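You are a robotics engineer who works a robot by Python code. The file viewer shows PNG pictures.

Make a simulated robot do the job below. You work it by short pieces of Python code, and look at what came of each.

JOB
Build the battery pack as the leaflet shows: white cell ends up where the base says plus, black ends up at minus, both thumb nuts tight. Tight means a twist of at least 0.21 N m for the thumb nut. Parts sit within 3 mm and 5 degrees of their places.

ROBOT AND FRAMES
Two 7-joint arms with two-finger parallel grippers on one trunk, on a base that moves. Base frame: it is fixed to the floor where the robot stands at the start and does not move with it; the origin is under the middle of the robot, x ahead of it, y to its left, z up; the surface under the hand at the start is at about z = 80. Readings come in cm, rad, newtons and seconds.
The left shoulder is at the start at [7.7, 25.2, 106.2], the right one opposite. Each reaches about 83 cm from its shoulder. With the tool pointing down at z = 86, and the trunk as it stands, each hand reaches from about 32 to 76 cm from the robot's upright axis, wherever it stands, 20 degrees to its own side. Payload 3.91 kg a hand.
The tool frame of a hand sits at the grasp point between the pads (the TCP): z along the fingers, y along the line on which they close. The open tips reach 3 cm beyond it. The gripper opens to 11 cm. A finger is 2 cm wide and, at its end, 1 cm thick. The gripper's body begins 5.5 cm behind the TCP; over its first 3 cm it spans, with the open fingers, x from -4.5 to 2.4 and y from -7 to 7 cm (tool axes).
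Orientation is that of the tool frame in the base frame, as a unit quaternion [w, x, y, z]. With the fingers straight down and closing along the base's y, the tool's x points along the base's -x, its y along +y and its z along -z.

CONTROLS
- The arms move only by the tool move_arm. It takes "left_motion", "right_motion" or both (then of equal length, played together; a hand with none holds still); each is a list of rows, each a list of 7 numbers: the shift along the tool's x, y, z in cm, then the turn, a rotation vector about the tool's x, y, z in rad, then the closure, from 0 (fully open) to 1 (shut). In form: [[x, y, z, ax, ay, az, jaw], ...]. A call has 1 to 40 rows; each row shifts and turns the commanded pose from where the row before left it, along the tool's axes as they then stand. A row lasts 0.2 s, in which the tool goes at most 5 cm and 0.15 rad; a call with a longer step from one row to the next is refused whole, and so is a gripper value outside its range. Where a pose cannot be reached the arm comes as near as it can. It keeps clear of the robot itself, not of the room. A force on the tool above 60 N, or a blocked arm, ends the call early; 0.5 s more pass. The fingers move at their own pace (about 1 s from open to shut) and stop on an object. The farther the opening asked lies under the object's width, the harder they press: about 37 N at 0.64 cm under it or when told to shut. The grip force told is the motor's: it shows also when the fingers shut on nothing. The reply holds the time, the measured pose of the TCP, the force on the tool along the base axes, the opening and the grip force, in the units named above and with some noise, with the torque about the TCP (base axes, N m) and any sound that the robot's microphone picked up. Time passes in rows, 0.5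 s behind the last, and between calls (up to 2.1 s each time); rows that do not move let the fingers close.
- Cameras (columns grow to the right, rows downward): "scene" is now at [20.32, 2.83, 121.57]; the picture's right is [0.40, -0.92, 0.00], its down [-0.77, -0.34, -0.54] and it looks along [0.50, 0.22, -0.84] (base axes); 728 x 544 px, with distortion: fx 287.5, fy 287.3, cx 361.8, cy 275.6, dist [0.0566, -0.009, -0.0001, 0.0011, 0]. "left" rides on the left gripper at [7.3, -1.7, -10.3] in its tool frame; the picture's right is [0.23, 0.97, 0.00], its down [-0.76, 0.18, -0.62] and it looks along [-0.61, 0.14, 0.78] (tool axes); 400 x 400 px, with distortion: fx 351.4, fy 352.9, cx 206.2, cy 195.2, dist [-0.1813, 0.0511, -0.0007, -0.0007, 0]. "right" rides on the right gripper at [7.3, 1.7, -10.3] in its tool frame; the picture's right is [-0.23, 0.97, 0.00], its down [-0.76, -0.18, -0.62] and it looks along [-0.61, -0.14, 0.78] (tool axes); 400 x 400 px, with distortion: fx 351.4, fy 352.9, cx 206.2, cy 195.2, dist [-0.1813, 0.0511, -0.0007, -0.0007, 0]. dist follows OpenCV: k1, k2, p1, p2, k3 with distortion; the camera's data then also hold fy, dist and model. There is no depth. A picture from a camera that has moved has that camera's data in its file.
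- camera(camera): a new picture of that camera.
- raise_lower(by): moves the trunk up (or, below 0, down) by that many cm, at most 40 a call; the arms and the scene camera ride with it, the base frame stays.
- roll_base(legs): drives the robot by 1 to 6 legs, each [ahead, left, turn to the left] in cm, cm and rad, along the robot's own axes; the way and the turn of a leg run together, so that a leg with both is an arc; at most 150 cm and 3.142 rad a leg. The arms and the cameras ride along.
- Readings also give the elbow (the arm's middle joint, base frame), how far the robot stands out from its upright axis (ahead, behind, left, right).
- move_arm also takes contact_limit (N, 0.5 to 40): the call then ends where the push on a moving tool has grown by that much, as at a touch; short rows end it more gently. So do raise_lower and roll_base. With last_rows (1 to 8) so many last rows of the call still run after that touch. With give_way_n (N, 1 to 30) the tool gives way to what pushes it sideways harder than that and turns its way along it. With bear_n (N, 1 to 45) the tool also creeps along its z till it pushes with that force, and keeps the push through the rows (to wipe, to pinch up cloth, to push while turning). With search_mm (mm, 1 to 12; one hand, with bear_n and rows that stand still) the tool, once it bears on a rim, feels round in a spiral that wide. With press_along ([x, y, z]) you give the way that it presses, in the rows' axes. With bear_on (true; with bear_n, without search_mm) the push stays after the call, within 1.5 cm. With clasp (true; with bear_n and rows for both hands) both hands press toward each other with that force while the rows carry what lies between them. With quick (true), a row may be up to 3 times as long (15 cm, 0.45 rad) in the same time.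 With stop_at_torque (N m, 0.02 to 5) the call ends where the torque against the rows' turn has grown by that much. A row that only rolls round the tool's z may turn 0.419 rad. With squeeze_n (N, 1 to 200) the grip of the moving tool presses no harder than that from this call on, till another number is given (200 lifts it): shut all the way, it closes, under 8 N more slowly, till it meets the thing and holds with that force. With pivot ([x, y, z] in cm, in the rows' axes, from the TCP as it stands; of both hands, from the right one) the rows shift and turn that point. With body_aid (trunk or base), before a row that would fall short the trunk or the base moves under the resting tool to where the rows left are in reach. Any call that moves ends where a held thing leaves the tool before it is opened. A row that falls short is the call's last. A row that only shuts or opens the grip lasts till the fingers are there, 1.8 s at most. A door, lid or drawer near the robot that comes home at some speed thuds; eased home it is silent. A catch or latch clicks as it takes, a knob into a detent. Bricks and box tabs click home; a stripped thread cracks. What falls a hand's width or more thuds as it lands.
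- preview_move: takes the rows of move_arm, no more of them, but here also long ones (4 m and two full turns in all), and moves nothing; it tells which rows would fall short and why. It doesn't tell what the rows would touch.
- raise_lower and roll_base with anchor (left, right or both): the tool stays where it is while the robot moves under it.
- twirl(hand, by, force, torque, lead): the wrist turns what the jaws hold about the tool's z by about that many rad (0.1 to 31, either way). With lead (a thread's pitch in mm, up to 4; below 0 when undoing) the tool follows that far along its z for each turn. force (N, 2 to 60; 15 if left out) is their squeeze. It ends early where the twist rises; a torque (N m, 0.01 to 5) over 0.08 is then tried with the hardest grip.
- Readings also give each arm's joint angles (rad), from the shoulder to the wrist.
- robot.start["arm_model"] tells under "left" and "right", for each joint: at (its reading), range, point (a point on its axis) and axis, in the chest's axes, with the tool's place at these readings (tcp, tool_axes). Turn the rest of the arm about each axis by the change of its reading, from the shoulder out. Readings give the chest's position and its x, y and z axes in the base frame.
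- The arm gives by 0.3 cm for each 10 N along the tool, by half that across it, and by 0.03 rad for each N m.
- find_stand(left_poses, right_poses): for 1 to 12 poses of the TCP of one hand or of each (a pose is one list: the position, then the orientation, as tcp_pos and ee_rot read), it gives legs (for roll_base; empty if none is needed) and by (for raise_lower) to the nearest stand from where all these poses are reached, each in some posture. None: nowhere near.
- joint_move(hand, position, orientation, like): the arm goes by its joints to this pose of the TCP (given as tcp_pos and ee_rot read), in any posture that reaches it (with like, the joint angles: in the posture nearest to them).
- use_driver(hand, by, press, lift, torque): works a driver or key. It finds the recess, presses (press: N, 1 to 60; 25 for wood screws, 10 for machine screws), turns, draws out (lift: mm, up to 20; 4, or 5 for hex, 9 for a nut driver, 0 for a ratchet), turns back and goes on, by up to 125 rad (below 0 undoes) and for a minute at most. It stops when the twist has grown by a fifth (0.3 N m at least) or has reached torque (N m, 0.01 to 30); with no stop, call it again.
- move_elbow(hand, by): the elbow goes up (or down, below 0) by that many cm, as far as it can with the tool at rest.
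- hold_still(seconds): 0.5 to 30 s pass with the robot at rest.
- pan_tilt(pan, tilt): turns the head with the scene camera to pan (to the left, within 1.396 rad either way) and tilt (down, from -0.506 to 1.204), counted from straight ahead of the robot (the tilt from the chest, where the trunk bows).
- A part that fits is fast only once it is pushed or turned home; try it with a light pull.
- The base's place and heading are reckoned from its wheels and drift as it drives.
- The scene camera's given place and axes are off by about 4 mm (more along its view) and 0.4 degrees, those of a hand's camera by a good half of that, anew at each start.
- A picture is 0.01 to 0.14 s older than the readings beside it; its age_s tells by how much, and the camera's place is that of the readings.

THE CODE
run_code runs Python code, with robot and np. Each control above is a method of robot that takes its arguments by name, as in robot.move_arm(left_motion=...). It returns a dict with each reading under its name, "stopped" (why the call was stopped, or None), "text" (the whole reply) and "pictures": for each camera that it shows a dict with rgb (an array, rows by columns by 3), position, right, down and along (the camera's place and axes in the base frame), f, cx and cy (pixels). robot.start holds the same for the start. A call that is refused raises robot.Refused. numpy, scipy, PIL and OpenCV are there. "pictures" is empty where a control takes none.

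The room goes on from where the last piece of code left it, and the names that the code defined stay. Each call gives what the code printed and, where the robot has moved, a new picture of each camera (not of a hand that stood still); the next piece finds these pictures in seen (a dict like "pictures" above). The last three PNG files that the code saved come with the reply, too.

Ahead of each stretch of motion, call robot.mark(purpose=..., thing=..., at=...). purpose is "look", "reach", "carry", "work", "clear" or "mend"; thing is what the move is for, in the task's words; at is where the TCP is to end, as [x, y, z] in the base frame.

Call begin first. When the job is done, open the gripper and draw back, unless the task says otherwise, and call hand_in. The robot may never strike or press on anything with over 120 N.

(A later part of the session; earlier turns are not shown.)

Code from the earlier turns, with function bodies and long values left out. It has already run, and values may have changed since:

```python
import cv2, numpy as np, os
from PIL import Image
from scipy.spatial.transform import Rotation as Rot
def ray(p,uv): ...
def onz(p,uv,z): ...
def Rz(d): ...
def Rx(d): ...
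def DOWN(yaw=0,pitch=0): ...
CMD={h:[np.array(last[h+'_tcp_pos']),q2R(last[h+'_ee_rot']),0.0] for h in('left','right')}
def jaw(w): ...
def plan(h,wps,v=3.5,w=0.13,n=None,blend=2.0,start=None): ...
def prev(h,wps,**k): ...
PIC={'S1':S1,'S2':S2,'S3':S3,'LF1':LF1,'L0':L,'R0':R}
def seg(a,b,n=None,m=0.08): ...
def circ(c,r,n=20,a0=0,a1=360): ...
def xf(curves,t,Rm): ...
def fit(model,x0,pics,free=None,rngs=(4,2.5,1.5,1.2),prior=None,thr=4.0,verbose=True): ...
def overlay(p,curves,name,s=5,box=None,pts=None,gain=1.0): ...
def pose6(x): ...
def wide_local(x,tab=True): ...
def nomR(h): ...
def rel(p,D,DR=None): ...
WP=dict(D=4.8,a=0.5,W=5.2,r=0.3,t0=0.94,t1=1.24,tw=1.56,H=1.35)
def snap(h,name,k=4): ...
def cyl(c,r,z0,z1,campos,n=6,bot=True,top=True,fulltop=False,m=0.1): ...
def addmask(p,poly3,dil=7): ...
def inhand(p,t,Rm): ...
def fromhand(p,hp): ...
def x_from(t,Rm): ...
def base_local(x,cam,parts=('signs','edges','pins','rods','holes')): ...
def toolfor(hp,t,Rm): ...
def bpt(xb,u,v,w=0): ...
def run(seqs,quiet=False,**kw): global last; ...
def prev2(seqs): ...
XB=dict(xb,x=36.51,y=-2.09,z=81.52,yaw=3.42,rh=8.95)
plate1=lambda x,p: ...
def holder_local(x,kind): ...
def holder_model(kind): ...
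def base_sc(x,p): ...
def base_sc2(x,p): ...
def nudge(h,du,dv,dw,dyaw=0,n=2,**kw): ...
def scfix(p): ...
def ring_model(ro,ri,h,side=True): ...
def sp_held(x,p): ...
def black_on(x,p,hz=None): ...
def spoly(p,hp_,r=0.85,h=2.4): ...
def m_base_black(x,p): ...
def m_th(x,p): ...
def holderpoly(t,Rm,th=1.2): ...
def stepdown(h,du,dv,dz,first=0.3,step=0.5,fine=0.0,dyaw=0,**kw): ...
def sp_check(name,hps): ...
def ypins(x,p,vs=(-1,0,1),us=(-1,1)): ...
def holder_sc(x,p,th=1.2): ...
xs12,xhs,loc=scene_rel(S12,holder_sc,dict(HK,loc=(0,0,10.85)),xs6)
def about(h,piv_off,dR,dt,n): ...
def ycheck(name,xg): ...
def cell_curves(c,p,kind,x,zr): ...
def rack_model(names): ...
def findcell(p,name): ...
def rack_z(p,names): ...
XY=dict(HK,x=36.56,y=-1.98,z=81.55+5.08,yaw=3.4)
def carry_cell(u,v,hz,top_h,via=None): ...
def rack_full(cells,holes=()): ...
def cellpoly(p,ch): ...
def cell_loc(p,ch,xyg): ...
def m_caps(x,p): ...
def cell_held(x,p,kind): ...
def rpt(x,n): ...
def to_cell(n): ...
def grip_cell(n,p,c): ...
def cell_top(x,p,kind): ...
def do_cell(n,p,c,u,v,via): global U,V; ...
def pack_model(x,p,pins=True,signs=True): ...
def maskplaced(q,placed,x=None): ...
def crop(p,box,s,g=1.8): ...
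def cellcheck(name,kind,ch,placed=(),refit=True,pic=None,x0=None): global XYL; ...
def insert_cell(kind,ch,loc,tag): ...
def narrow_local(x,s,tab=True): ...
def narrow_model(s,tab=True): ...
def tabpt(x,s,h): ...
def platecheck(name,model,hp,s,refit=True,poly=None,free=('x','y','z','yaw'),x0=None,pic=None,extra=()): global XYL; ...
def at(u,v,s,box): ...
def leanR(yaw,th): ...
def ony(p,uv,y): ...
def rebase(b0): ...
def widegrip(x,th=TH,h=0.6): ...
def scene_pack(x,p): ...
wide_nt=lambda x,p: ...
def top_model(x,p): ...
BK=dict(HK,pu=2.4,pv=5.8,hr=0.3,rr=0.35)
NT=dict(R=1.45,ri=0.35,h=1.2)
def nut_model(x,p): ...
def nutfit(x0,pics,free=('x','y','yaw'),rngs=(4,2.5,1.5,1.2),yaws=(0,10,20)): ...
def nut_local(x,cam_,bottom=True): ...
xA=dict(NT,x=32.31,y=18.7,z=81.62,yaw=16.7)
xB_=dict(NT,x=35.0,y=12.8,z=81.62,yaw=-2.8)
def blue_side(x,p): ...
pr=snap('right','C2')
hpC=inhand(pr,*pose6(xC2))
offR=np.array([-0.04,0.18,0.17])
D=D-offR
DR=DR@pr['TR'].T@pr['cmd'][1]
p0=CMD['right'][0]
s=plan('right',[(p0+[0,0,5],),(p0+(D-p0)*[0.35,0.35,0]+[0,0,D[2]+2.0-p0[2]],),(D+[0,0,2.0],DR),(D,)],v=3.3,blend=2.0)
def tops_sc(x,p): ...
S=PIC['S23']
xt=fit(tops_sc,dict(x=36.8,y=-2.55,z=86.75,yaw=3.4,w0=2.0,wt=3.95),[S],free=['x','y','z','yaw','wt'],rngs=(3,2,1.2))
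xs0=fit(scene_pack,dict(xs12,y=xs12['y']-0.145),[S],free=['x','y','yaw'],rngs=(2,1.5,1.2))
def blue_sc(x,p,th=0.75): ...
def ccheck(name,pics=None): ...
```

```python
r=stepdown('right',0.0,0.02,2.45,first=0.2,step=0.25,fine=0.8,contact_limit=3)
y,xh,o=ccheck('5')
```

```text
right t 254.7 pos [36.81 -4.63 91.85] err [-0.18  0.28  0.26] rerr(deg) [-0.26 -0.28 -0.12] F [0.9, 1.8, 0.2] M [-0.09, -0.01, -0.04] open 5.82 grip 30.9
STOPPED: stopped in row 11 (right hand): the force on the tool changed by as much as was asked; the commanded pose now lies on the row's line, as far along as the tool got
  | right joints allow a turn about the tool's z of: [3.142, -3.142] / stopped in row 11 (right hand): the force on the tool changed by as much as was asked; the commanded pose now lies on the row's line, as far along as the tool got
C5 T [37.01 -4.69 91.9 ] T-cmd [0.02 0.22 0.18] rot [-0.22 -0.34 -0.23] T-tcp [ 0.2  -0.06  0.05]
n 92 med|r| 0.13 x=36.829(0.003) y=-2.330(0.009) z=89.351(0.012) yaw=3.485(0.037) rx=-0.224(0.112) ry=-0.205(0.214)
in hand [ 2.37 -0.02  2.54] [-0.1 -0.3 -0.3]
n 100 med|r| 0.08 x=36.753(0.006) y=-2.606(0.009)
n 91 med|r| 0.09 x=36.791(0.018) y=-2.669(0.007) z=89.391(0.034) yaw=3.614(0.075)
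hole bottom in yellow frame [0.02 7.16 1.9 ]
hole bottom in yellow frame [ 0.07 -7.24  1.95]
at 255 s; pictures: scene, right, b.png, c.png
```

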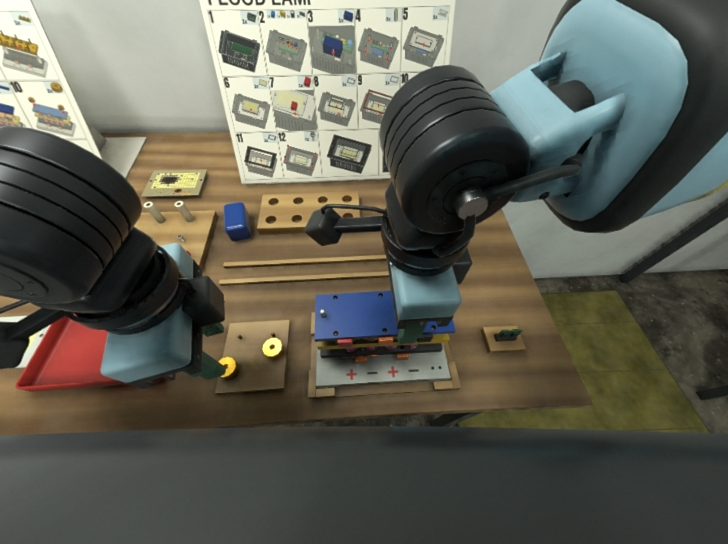

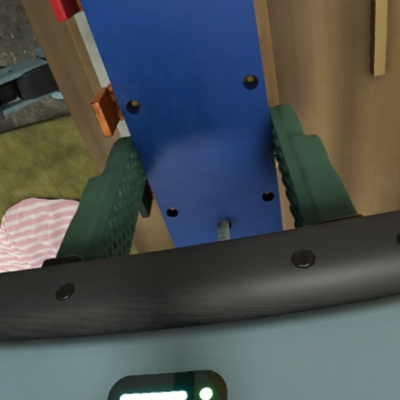

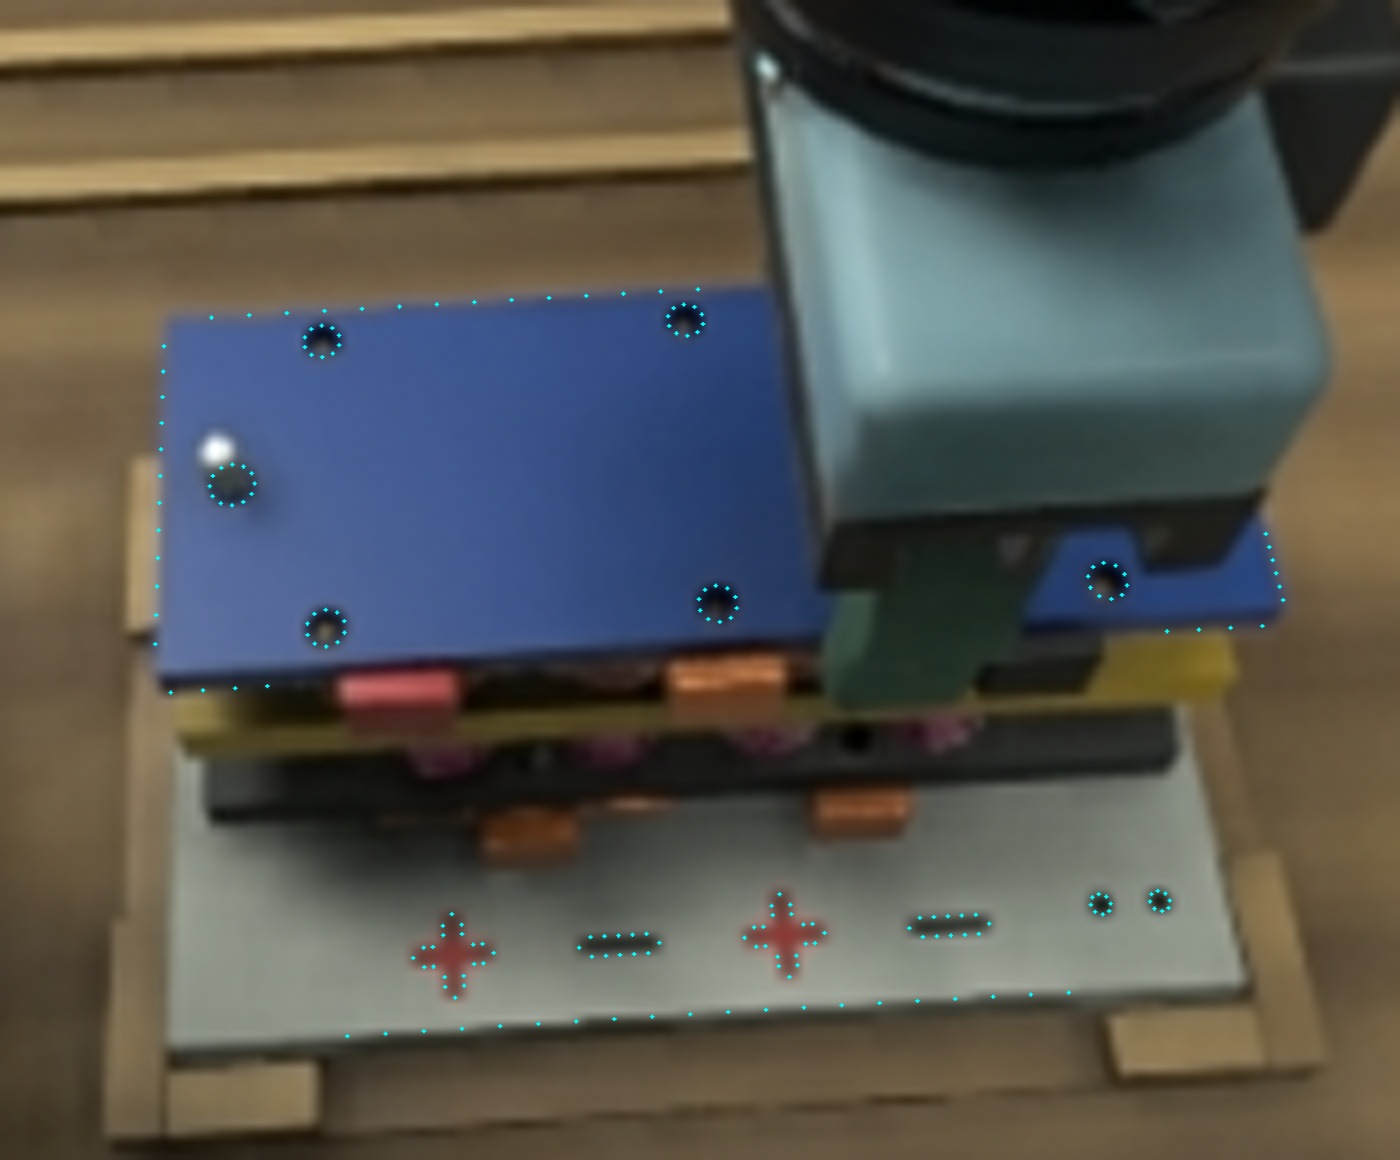

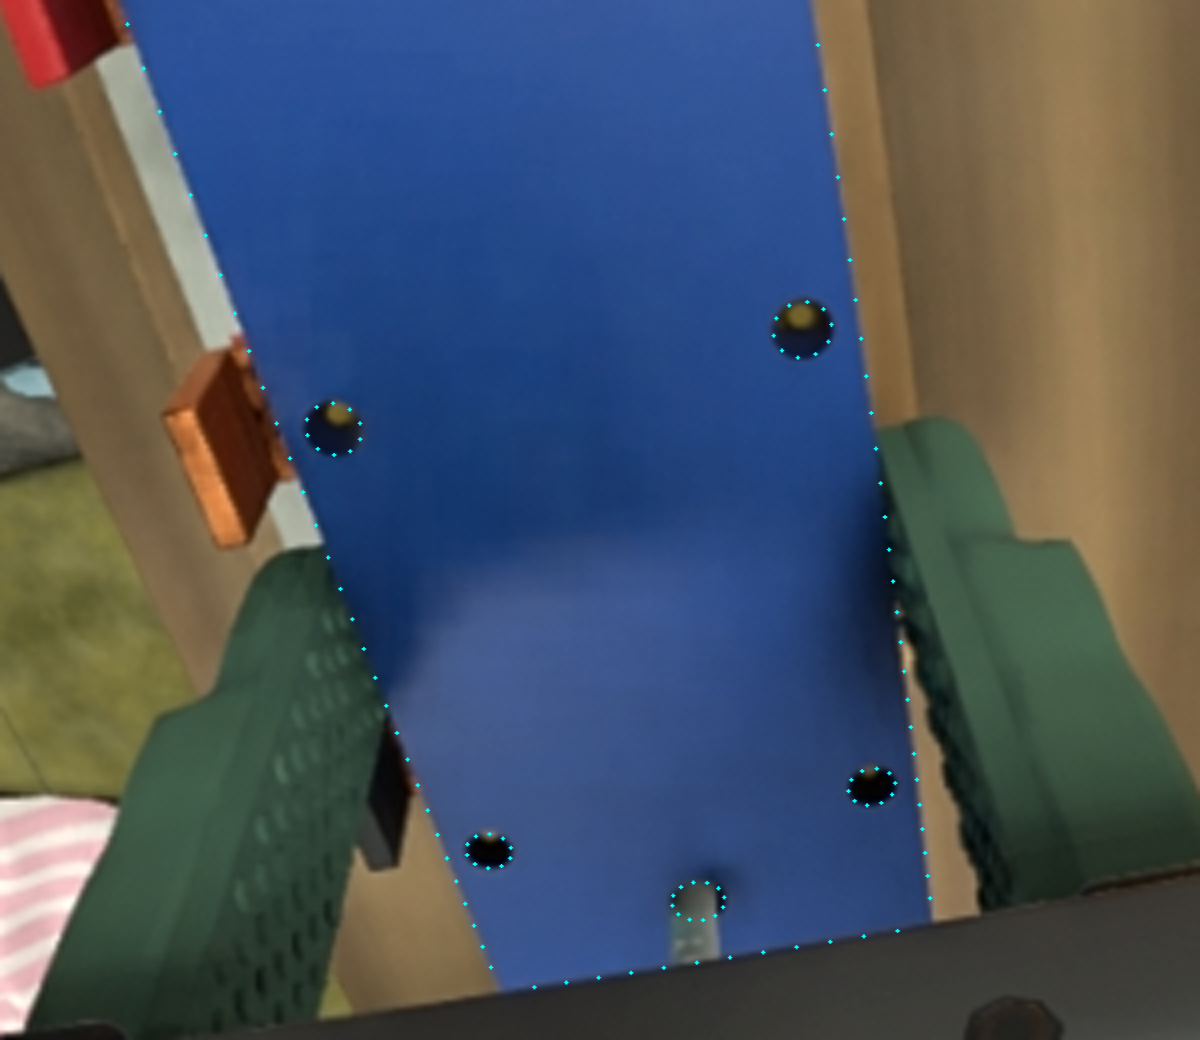

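```python
p=snap('left','A1')
xA=nutfit(xA,[p],free=('x','y','yaw'),rngs=(6,4,2.5,1.5,1.2),yaws=(0,))
xA=nutfit(xA,[p],free=('x','y','z','yaw','h'),rngs=(2,1.2),yaws=(0,))
xB_=nutfit(dict(xB_,z=xA['z']),[p],free=('x','y','yaw'),rngs=(6,4,2.5,1.5,1.2))
overlay(p,nut_model(xA,p)+nut_model(xB_,p),'a.png',gain=1.5)
def nutR(yaw,lean):
    """closing axis along yaw+90; the wrist leans outward along it"""
    return Rz(yaw)@Rx(-lean)@DOWN(0)
print(nutR(-73.3,4)[:,2])
RA=nutR(xA['yaw']-90,4); cA=np.array([xA['x'],xA['y'],xA['z']])
GA=cA+[0,0,-0.5]-2.6*RA[:,2]
gp,gR=rel(p,GA-2.6*RA[:,2],RA)
p0,Rm,j=CMD['right']
sr=[(p0,Rm,jaw(7.0))]*2+plan('right',[(p0+[0,0,5.0],None,jaw(7.0)),(np.array([46,-30,97.]),None,jaw(3.5))],start=(p0,Rm,jaw(7.0)),v=3.6,blend=2.4)
sl=[tuple(CMD['left'])]*4; sl+=plan('left',[(CMD['left'][0]+[0.3,0.1,-1.0],gR),(gp,)],n=len(sr)-4,w=0.03)
prev2({'left':sl,'right':sr})
prev('left',[(CMD['left'][0]+[0.3,0.1,-1.0],gR),(gp,),(gp+2.7*RA[:,2],)],v=1.5)
```

```text
A1 T [32.66 17.83 90.57] T-cmd [0.13 0.22 0.17] rot [-0.45  0.27  0.17] T-tcp [0.13 0.08 0.01]
score 36.2 {'R': 1.39, 'ri': 0.345, 'h': 1.15, 'x': 32.45, 'y': 18.665, 'z': 81.62, 'yaw': 17.336}
score 41.0 {'R': 1.39, 'ri': 0.345, 'h': 0.947, 'x': 32.423, 'y': 18.746, 'z': 81.896, 'yaw': 17.951}
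score 41.7 {'R': 1.39, 'ri': 0.345, 'h': 1.15, 'x': 35.043, 'y': 12.995, 'z': 81.896, 'yaw': -1.157}
[-0.07 -0.02 -1.  ]
13 every row is in reach
every row is in reach
at 255 s; pictures: scene, a.png
```

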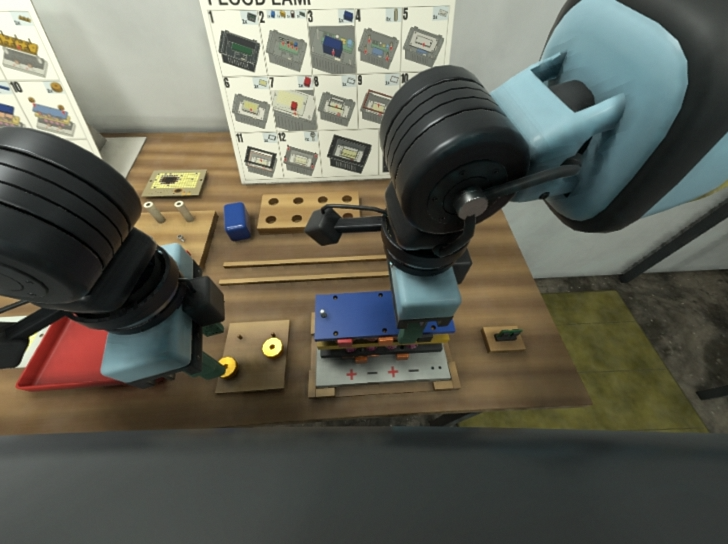

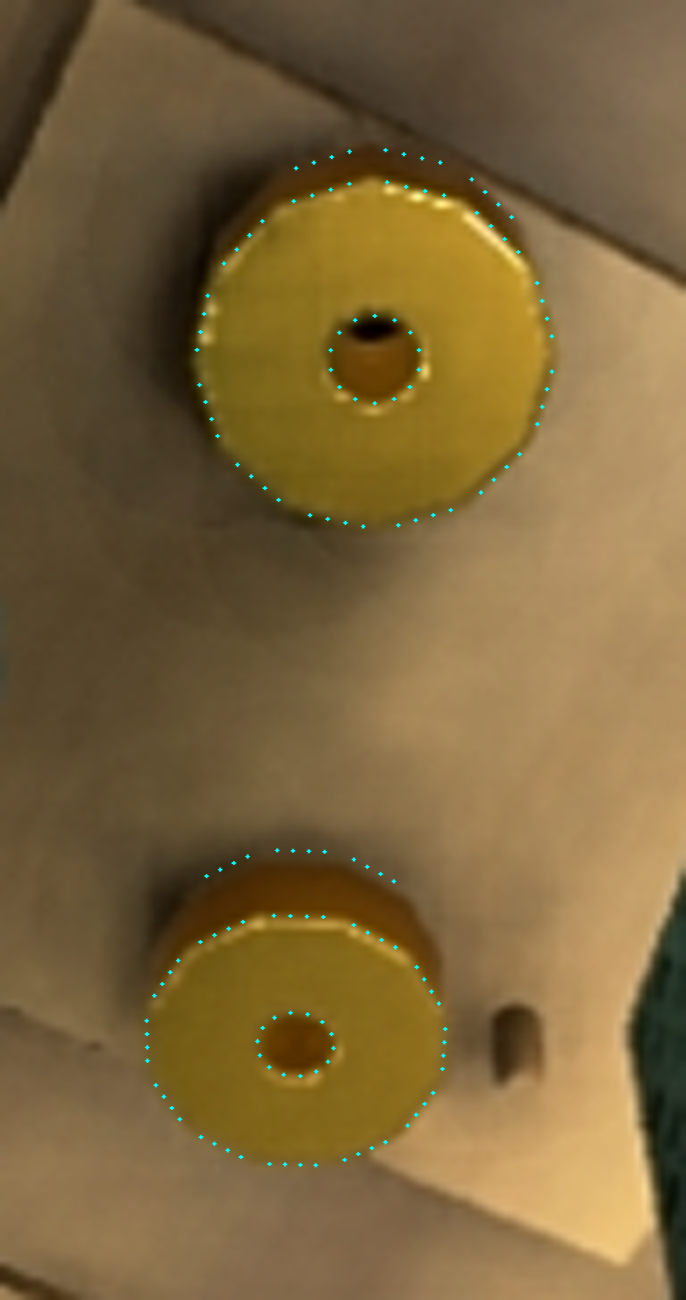

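```python
robot.mark(purpose='reach',thing='thumb nut',at=list(GA))
r=run({'left':sl,'right':sr})
p=snap('left','A2')
x1=nutfit(dict(xA,z=81.7,h=1.0),[p],free=('x','y','yaw'),rngs=(6,4,2.5,1.5,1.2),yaws=(0,))
x1=nutfit(x1,[p],free=('x','y','z','yaw','h'),rngs=(2,1.2),yaws=(0,))
overlay(p,nut_model(x1,p),'a.png',gain=1.5)
S=snap('scene','S24'); Image.fromarray(crop(S,(300,270,540,400),5.5,1.2)).save('b.png')
```

```text
left t 258.2 pos [32.77 18.72 86.59] err [0.13 0.08 0.18] rerr(deg) [-0.49  0.36 -0.  ] F [0.2, -0.3, 0.7] M [0.04, 0.01, -0.01] open 4.19 grip 0.0
right t 258.2 pos [ 45.61 -29.7   97.32] err [-0.39  0.3   0.32] rerr(deg) [ 0.15 -0.34  0.13] F [-0.3, -0.3, 0.3] M [-0.02, 0.03, 0.01] open 3.47 grip 0.1
  | left joints allow a turn about the tool's z of: [3.316, -2.618] / right joints allow a turn about the tool's z of: [3.665, -2.269]
A2 T [32.65 18.8  86.56] T-cmd [0.01 0.16 0.15] rot [-0.46  0.34  0.05] T-tcp [-0.12  0.08 -0.03]
score 30.9 {'R': 1.39, 'ri': 0.345, 'h': 1.0, 'x': 32.316, 'y': 18.684, 'z': 81.7, 'yaw': 17.307}
score 53.6 {'R': 1.39, 'ri': 0.345, 'h': 0.99, 'x': 32.287, 'y': 18.752, 'z': 81.882, 'yaw': 16.886}
at 258 s; pictures: scene, right, left, a.png, b.png
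```

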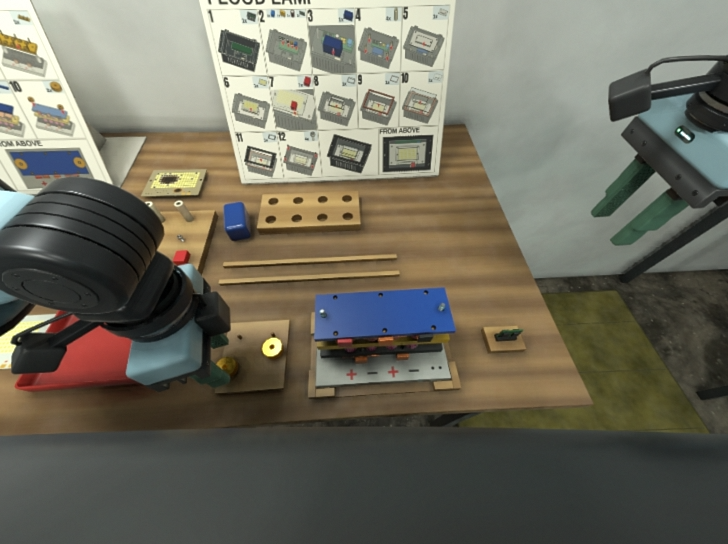

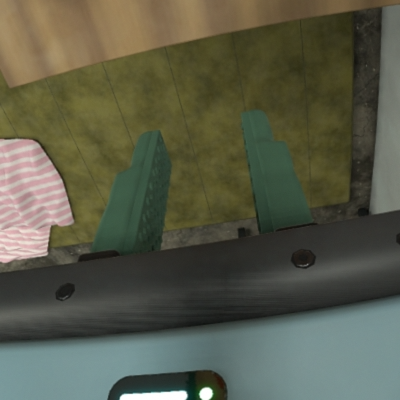

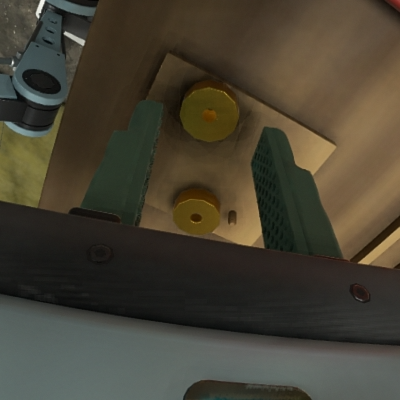

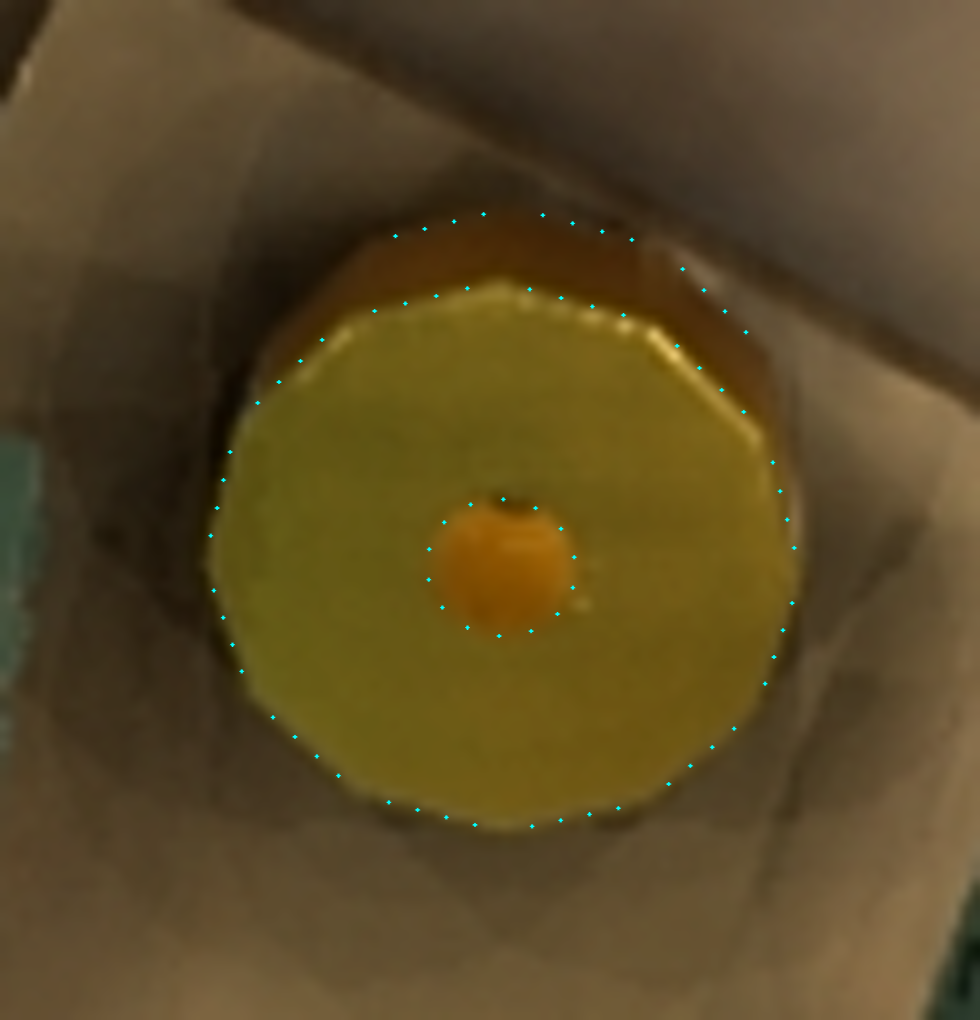

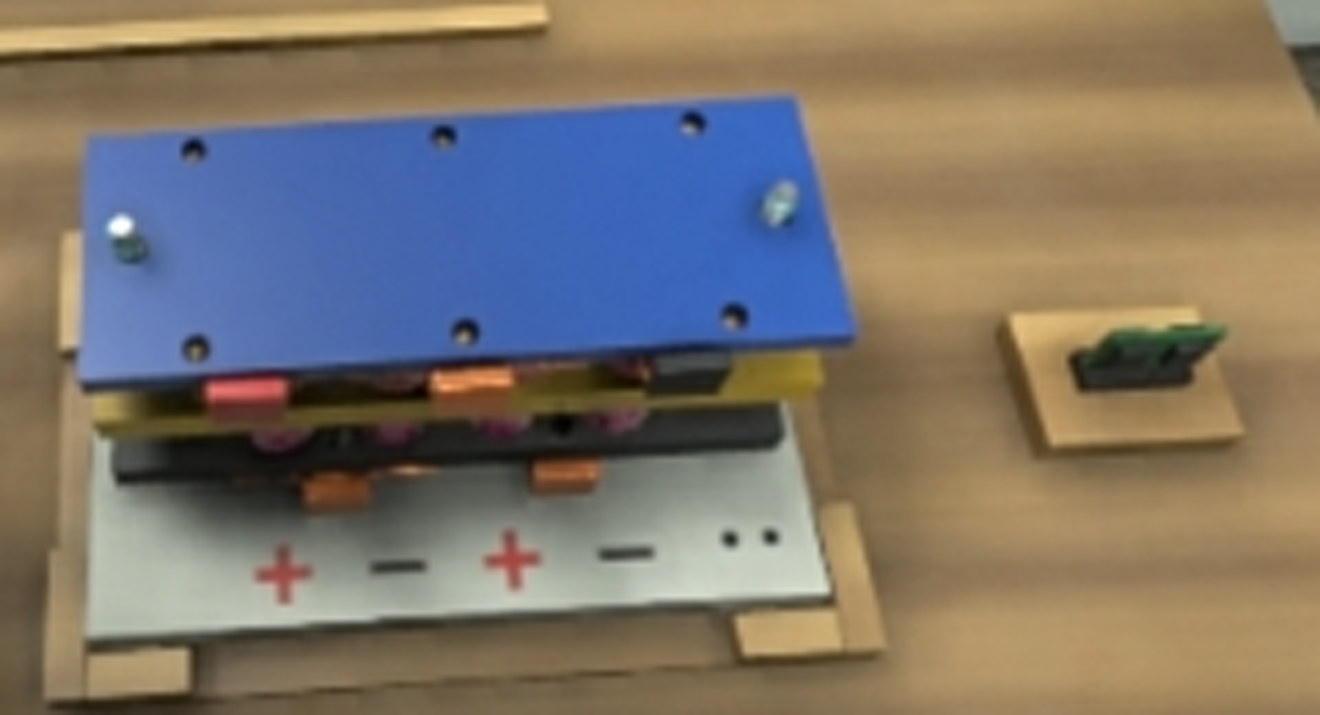

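```python
def board_model(x,p):
    a,b=x['a']/2,x['b']/2
    return xf([seg((-a,b,0),(a,b,0),24),seg((a,b,0),(a,-b,0),24),seg((a,-b,0),(-a,-b,0),24),seg((-a,-b,0),(-a,b,0),24)],*pose6(x))
pa=PIC['A1']; cs=[onz(pa,np.array(uv,float),80.2) for uv in((177,18),(323,95),(252,196))]; print(cs)
ims=[crop(PIC['S22'],(205,325,295,395),7,1.0),crop(PIC['a1'],(0,55,90,125),7,1.3)]
Image.fromarray(np.hstack(ims)).save('a.png')
Image.fromarray(np.hstack([crop(PIC['A2'],(155,170,245,250),8,1.8),crop(PIC['S2'],(345,435,455,515),8,1.0)])).save('b.png')
def tri2(obs):
    A=np.zeros((3,3)); b=np.zeros(3)
    for pp,uv,sh in obs:
        d=ray(pp,np.array(uv,float))[0]; d=d/np.linalg.norm(d); M=np.eye(3)-np.outer(d,d); A+=M; b+=M@(pp['position']+sh)
    return np.linalg.solve(A,b)
Image.fromarray(np.hstack([crop(PIC['A1'],(140,0,340,200),3.5,1.5),crop(PIC['A2'],(140,30,340,230),3.5,1.5)])).save('c.png')
```

```text
[array([29.4 , 19.73, 80.2 ]), array([39.36, 20.4 , 80.2 ]), array([40.1 , 11.42, 80.2 ])]
at 258 s; pictures: a.png, b.png, c.png
```

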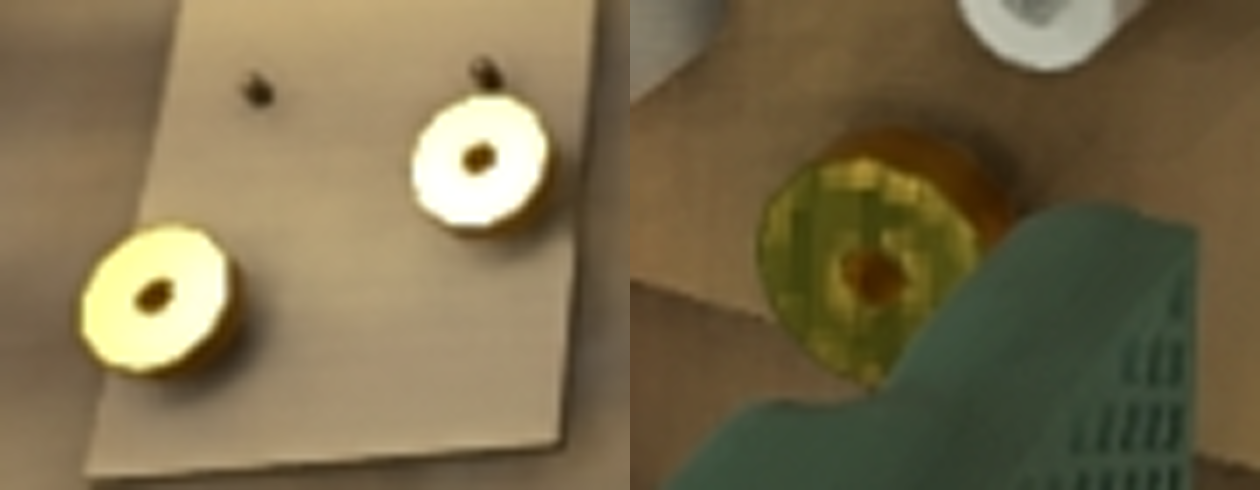

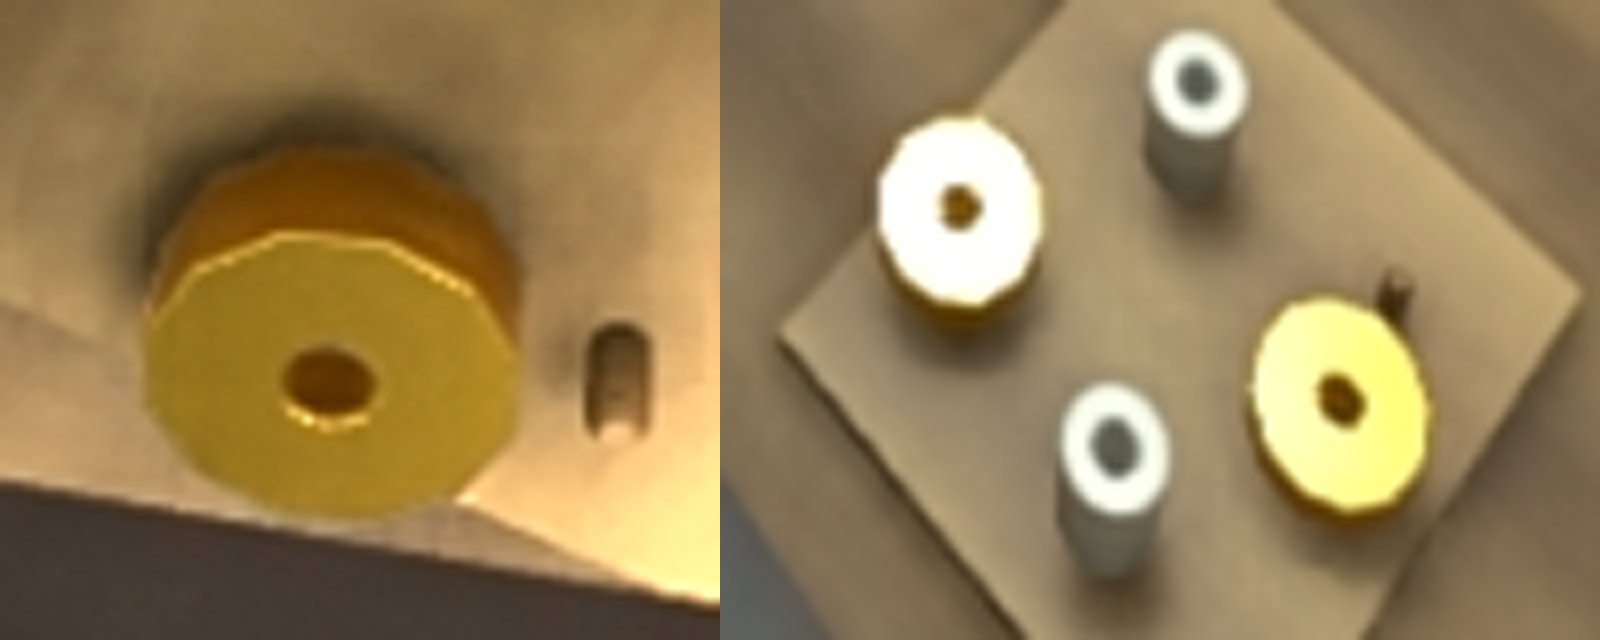

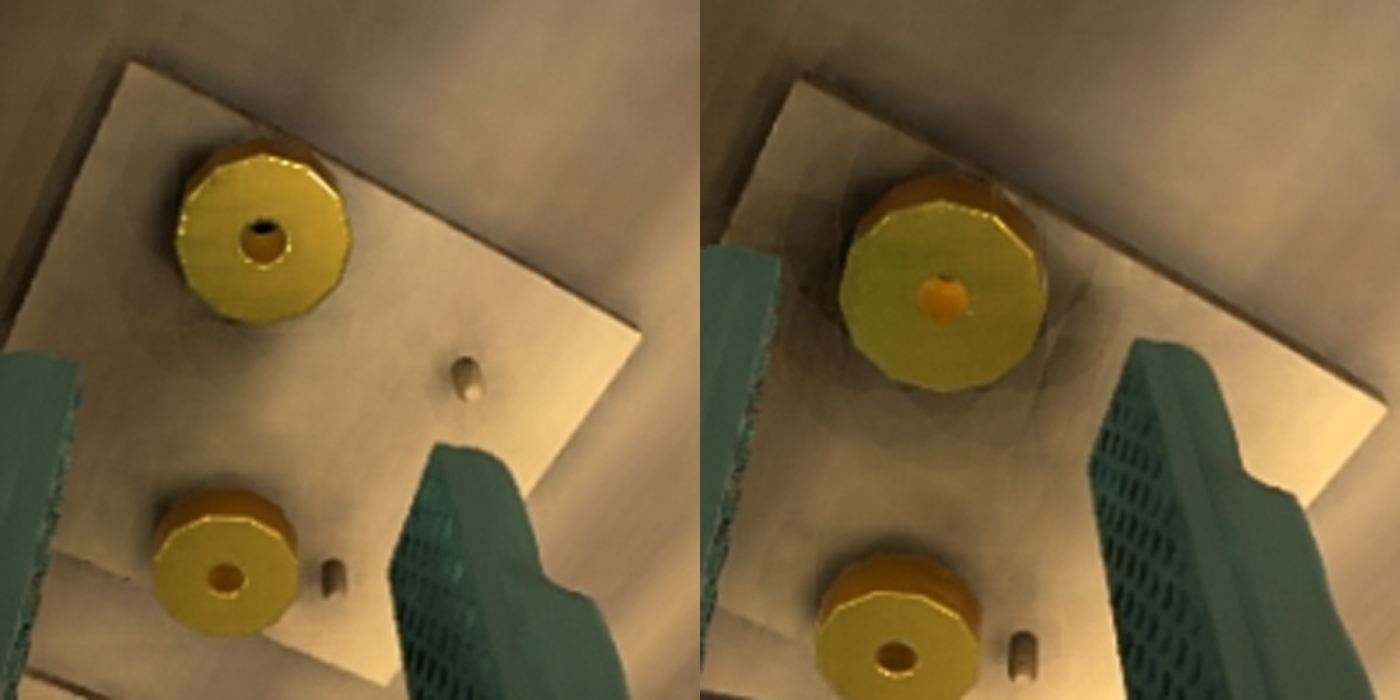

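```python
NT.update(h=1.0)
RA=nutR(x1['yaw']-90,4); cA=np.array([x1['x'],x1['y'],x1['z']-0.03])
GA=cA+[0,0,-0.5]-2.42*RA[:,2]
gp,gR=rel(p,GA,RA)
r=run({'left':plan('left',[(gp-1.0*RA[:,2],gR,jaw(3.7)),(gp,gR,jaw(3.4))],v=1.4)+[(gp,gR,jaw(1.9))]*2})
p=snap('left','A3')
x2=nutfit(dict(x1,rx=0,ry=0),[p],free=('x','y'),rngs=(6,4,2.5),yaws=(0,))
x2=nutfit(x2,[p],free=('x','y','z','yaw'),rngs=(2,1.2),yaws=(0,))
overlay(p,nut_model(x2,p),'a.png',gain=1.5)
hpA=inhand(p,*pose6(x2)); print(hpA[0],np.degrees(Rot.from_matrix(DOWN(-90)@hpA[1]).as_rotvec()))
```

```text
left t 260.2 pos [32.43 18.73 83.78] err [-0.01  0.09  0.16] rerr(deg) [-0.35  0.29 -0.16] F [0.9, 0.1, 3.5] M [0.01, -0.02, 0.0] open 2.49 grip 36.4
  | left joints allow a turn about the tool's z of: [3.142, -2.618]
A3 T [32.56 18.76 83.81] T-cmd [0.12 0.12 0.19] rot [-0.43  0.29 -0.03] T-tcp [0.13 0.03 0.03]
score 14.3 {'R': 1.39, 'ri': 0.345, 'h': 0.99, 'x': 32.442, 'y': 18.724, 'z': 81.882, 'yaw': 16.886, 'rx': 0, 'ry': 0}
score 20.4 {'R': 1.39, 'ri': 0.345, 'h': 0.99, 'x': 32.382, 'y': 18.775, 'z': 82.001, 'yaw': 12.282, 'rx': 0, 'ry': 0}
[ 0.07 -0.04  1.81] [ 0.15 -3.94 -4.52]
at 260 s; pictures: scene, left, a.png
```

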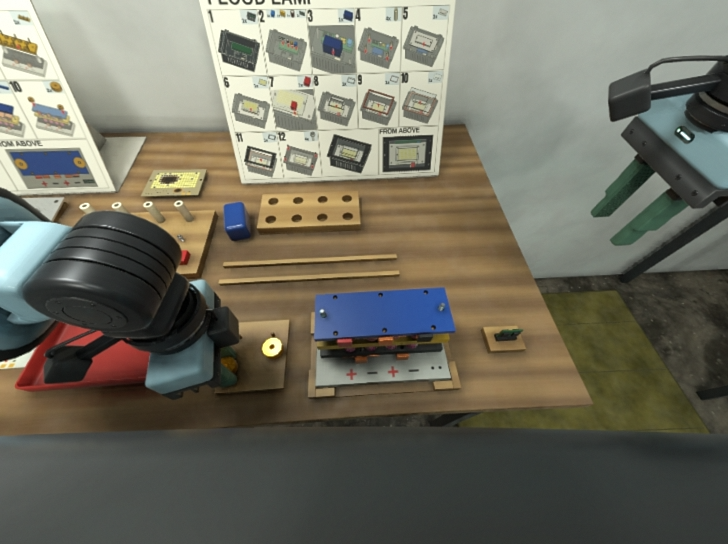

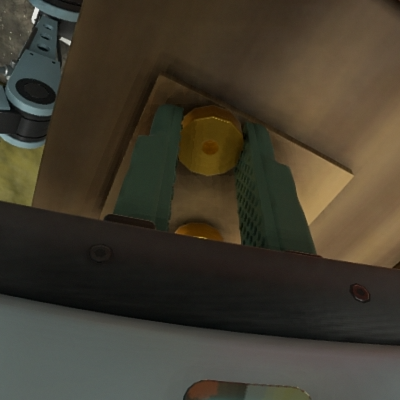

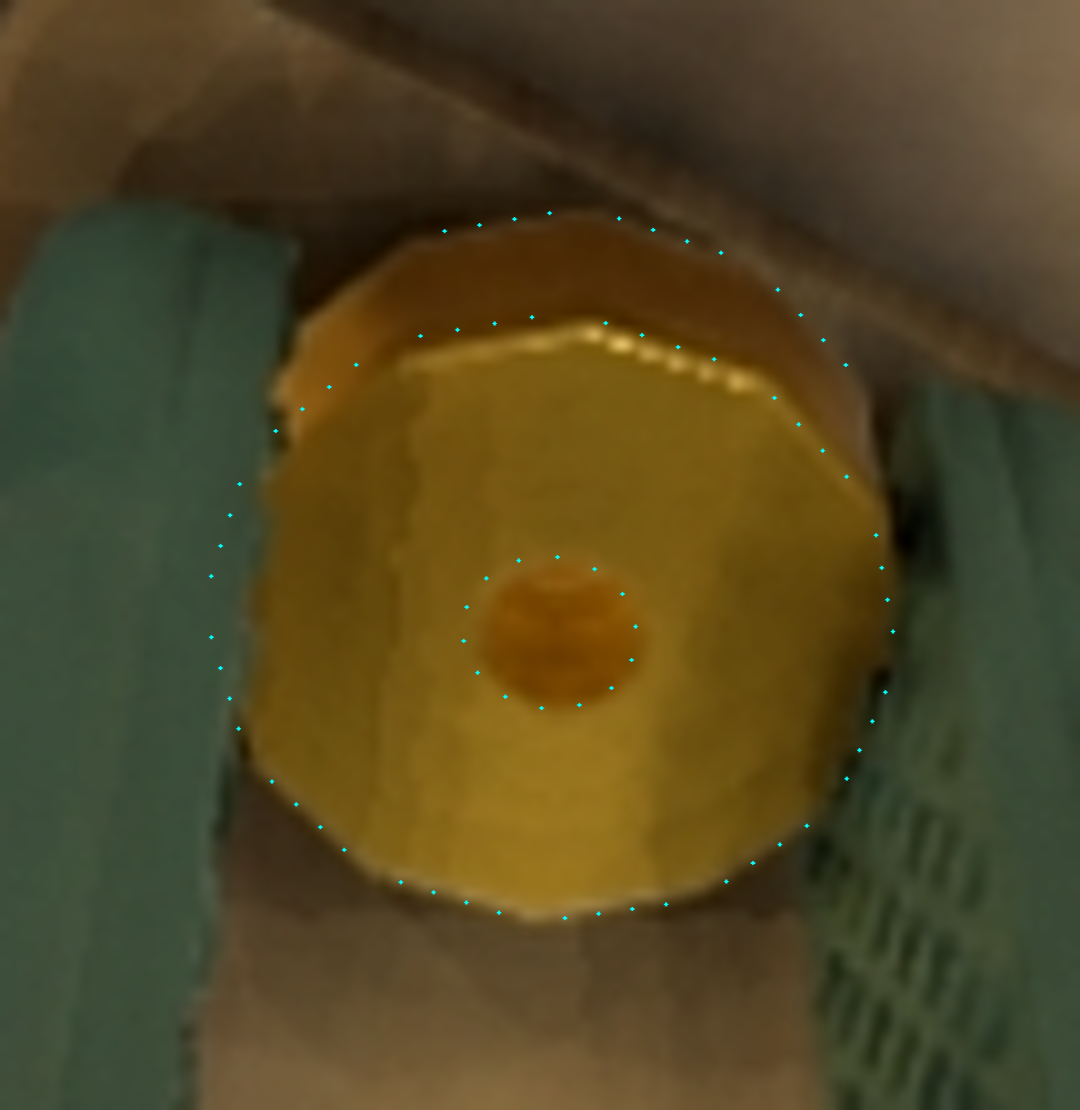

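```python
YN=-73.3
rod=bpt(XY,0,-7.2,3.97); D=rod+[0,0,0.7+3.45]; off=np.array([0.0,0.15,0.2])
robot.mark(purpose='carry',thing='thumb nut',at=list(rod+[0,0,3.0]))
p0,Rm,j=CMD['left']; D=D-off
RU=Rot.from_rotvec(np.radians([0.3,-0.15,0])).as_matrix()@DOWN(YN)
wps=[(p0+[0.2,0,3.5],),(np.array([34.3,14.5,96.3]),),(D+[0,0.3,2.0],RU),(D,)]
prev('left',wps,v=3.4,blend=2.0)
s=plan('left',wps,v=3.4,blend=2.0); print(min(P_[2] for P_,_,_ in s if 2<P_[1]<9))
r=run({'left':s})
p=snap('left','A4')
def nut_held(x,p):
    t,Rm=pose6(dict(x=x['x'],y=x['y'],z=x['z'],yaw=x['yaw'],rx=x.get('rx',0),ry=x.get('ry',0)))
    B=p['TR']@DOWN(-90).T; t=p['T']+B@t; Rm=B@Rm
    return xf(nut_local(x,Rm.T@(p['position']-t)),t,Rm)
nh=fit(nut_held,dict(NT,x=0.03,y=0.03,z=-1.88,yaw=0,rx=0,ry=0),[p],free=['x','y','z','yaw'],rngs=(3,2,1.2),thr=2.5)
nh2=fit(nut_held,nh,[p],free=['x','y','z','yaw','rx','ry'],rngs=(2,1.2),thr=2.5)
overlay(p,nut_held(nh,p),'a.png',gain=1.5)
```

```text
every row is in reach
96.3570269964955
left t 263.5 pos [37.23 -9.46 94.73] err [0.11 0.04 0.23] rerr(deg) [-0.26  0.4   0.13] F [0.0, -0.6, -0.2] M [-0.06, 0.0, 0.02] open 2.48 grip 37.0
  | left joints allow a turn about the tool's z of: [3.491, -2.618]
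A4 T [37.32 -9.35 94.64] T-cmd [0.21 0.15 0.14] rot [-0.2   0.34  0.11] T-tcp [ 0.09  0.11 -0.09]
n 48 med|r| 0.38 x=0.026(0.014) y=0.030(0.014) z=-1.880(0.026) yaw=-1.079(2.174)
code16:55: RuntimeWarning: invalid value encountered in sqrt
  try: sd=np.sqrt(np.diag(np.linalg.inv(s.jac.T@s.jac)))*0.3
n 48 med|r| 0.38 x=0.026(0.032) y=0.030(0.115) z=-1.880(0.210) yaw=-1.079(nan) rx=0.000(2.146) ry=0.000(nan)
at 263 s; pictures: scene, left, a.png
```

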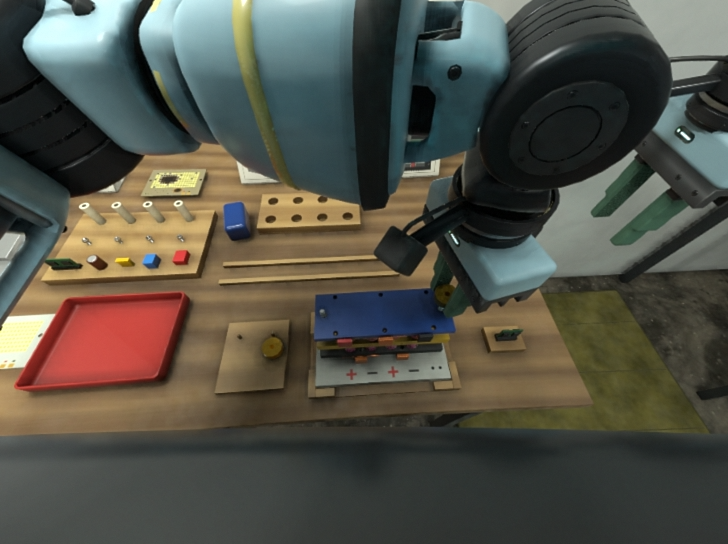

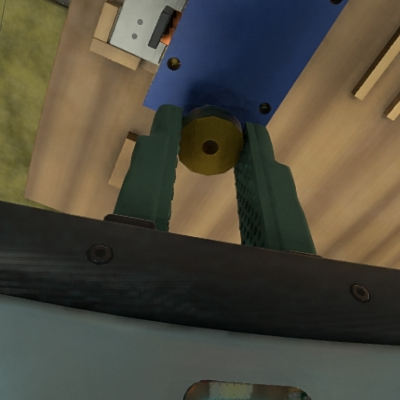

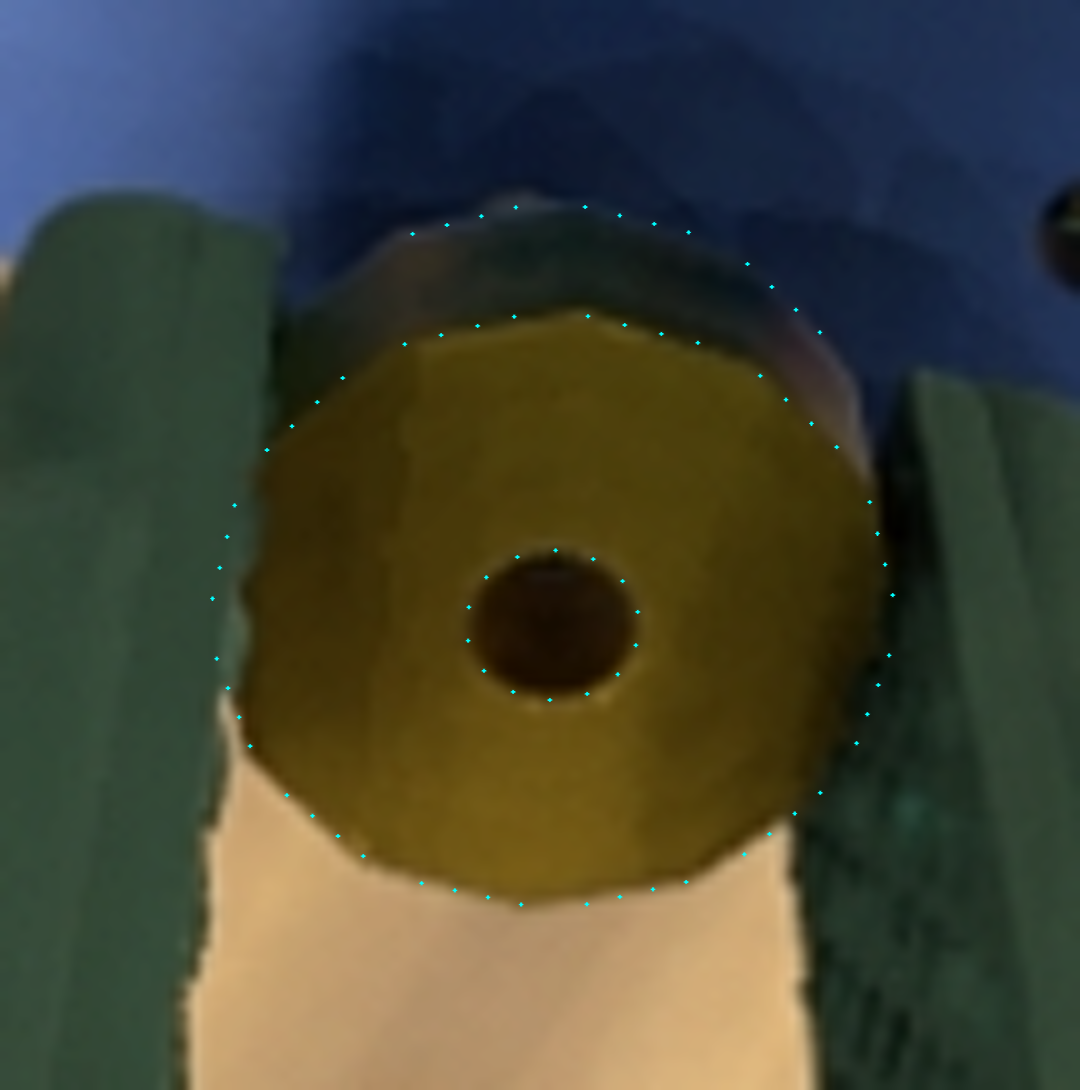

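```python
def nut_local(x,cam_,bottom=True):
    ks=x.get('ks'); x=dict(NT,**{k:v for k,v in x.items() if k in NT}); o=[circ((0,0,0),x['ri'],20)]
    V_=lambda k:x['R']*np.array([np.cos(np.radians(30*k-15)),np.sin(np.radians(30*k-15)),0])
    for k in range(12): o.append(seg(V_(k),V_(k+1),5,0.15))
    if bottom:
        k0=int(np.round(np.degrees(np.arctan2(cam_[1],cam_[0]))/30))
        for k in(ks or (k0-1,k0,k0+1)): o.append(seg(V_(k)-[0,0,x['h']],V_(k+1)-[0,0,x['h']],5,0.15))
    return o
n0=dict(NT,x=0.03,y=0.03,z=-1.88,yaw=-4,rx=0,ry=0,ks=(2,3,4,5))
for nm in('A3','A4'):
    p=PIC[nm]
    nh=fit(nut_held,n0,[p],free=['x','y','z','yaw'],rngs=(3,2,1.2),thr=2.5)
    nh2=fit(nut_held,nh,[p],free=['x','y','z','yaw','rx','ry'],rngs=(2,1.2),thr=2.5)
    overlay(p,nut_held(nh2,p),nm+'.png',gain=1.5)
def cover_model(x,p):
    t,Rm=pose6(x); cam_=Rm.T@(p['position']-t)
    o=holder_local(BK,'blue'); o=o[:4]+o[6:]
    b=base_local(XB,cam_,('signs','holes'))+[seg((XB['uf'],-8,0),(XB['uf'],6,0),24,0)]
    o+=xf(b,np.array([x.get('bu',-0.03),x.get('bv',-0.03),x.get('bw',-7.73)]),np.eye(3))
    return xf(o,t,Rm)
def nutpoly(p,nh):
    B=p['TR']@DOWN(-90).T
    return np.vstack([circ((nh['x'],nh['y'],nh['z']-d),1.42,12)[0] for d in(0,1.0)])@B.T+p['T']
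q=addmask(p,nutpoly(p,nh),5)
XC=dict(x=36.75,y=-2.17,z=89.25,yaw=3.45)
xc=fit(cover_model,XC,[q],free=['x','y','z','yaw'],rngs=(6,4,2,1.2))
xc2=fit(cover_model,dict(xc,bu=-0.03,bv=-0.03),[q],free=['x','y','z','yaw','bu','bv'],rngs=(2,1.2))
overlay(q,cover_model(xc2,q),'b.png',4,(80,0,380,200),gain=1.4,pts=[bpt(xc2,0,-7.2,0),bpt(xc2,0,-7.2,1.3)])
```

```text
n 78 med|r| 0.20 x=0.012(0.006) y=0.031(0.013) z=-1.866(0.023) yaw=-5.025(0.909)
n 78 med|r| 0.10 x=0.012(0.005) y=0.052(0.013) z=-1.821(0.026) yaw=-5.751(0.728) rx=0.660(0.314) ry=1.049(0.430)
n 64 med|r| 0.25 x=0.016(0.007) y=0.033(0.018) z=-1.882(0.029) yaw=-4.332(0.974)
n 64 med|r| 0.21 x=0.022(0.008) y=0.066(0.016) z=-1.814(0.031) yaw=-5.780(0.882) rx=0.759(0.396) ry=1.594(0.591)
n 63 med|r| 0.16 x=36.803(0.008) y=-2.238(0.008) z=89.218(0.016) yaw=3.508(0.078)
n 70 med|r| 0.12 x=36.800(0.008) y=-2.241(0.008) z=89.223(0.016) yaw=3.538(0.079) bu=-0.062(0.010) bv=0.102(0.015)
at 263 s; pictures: A3.png, A4.png, b.png
```

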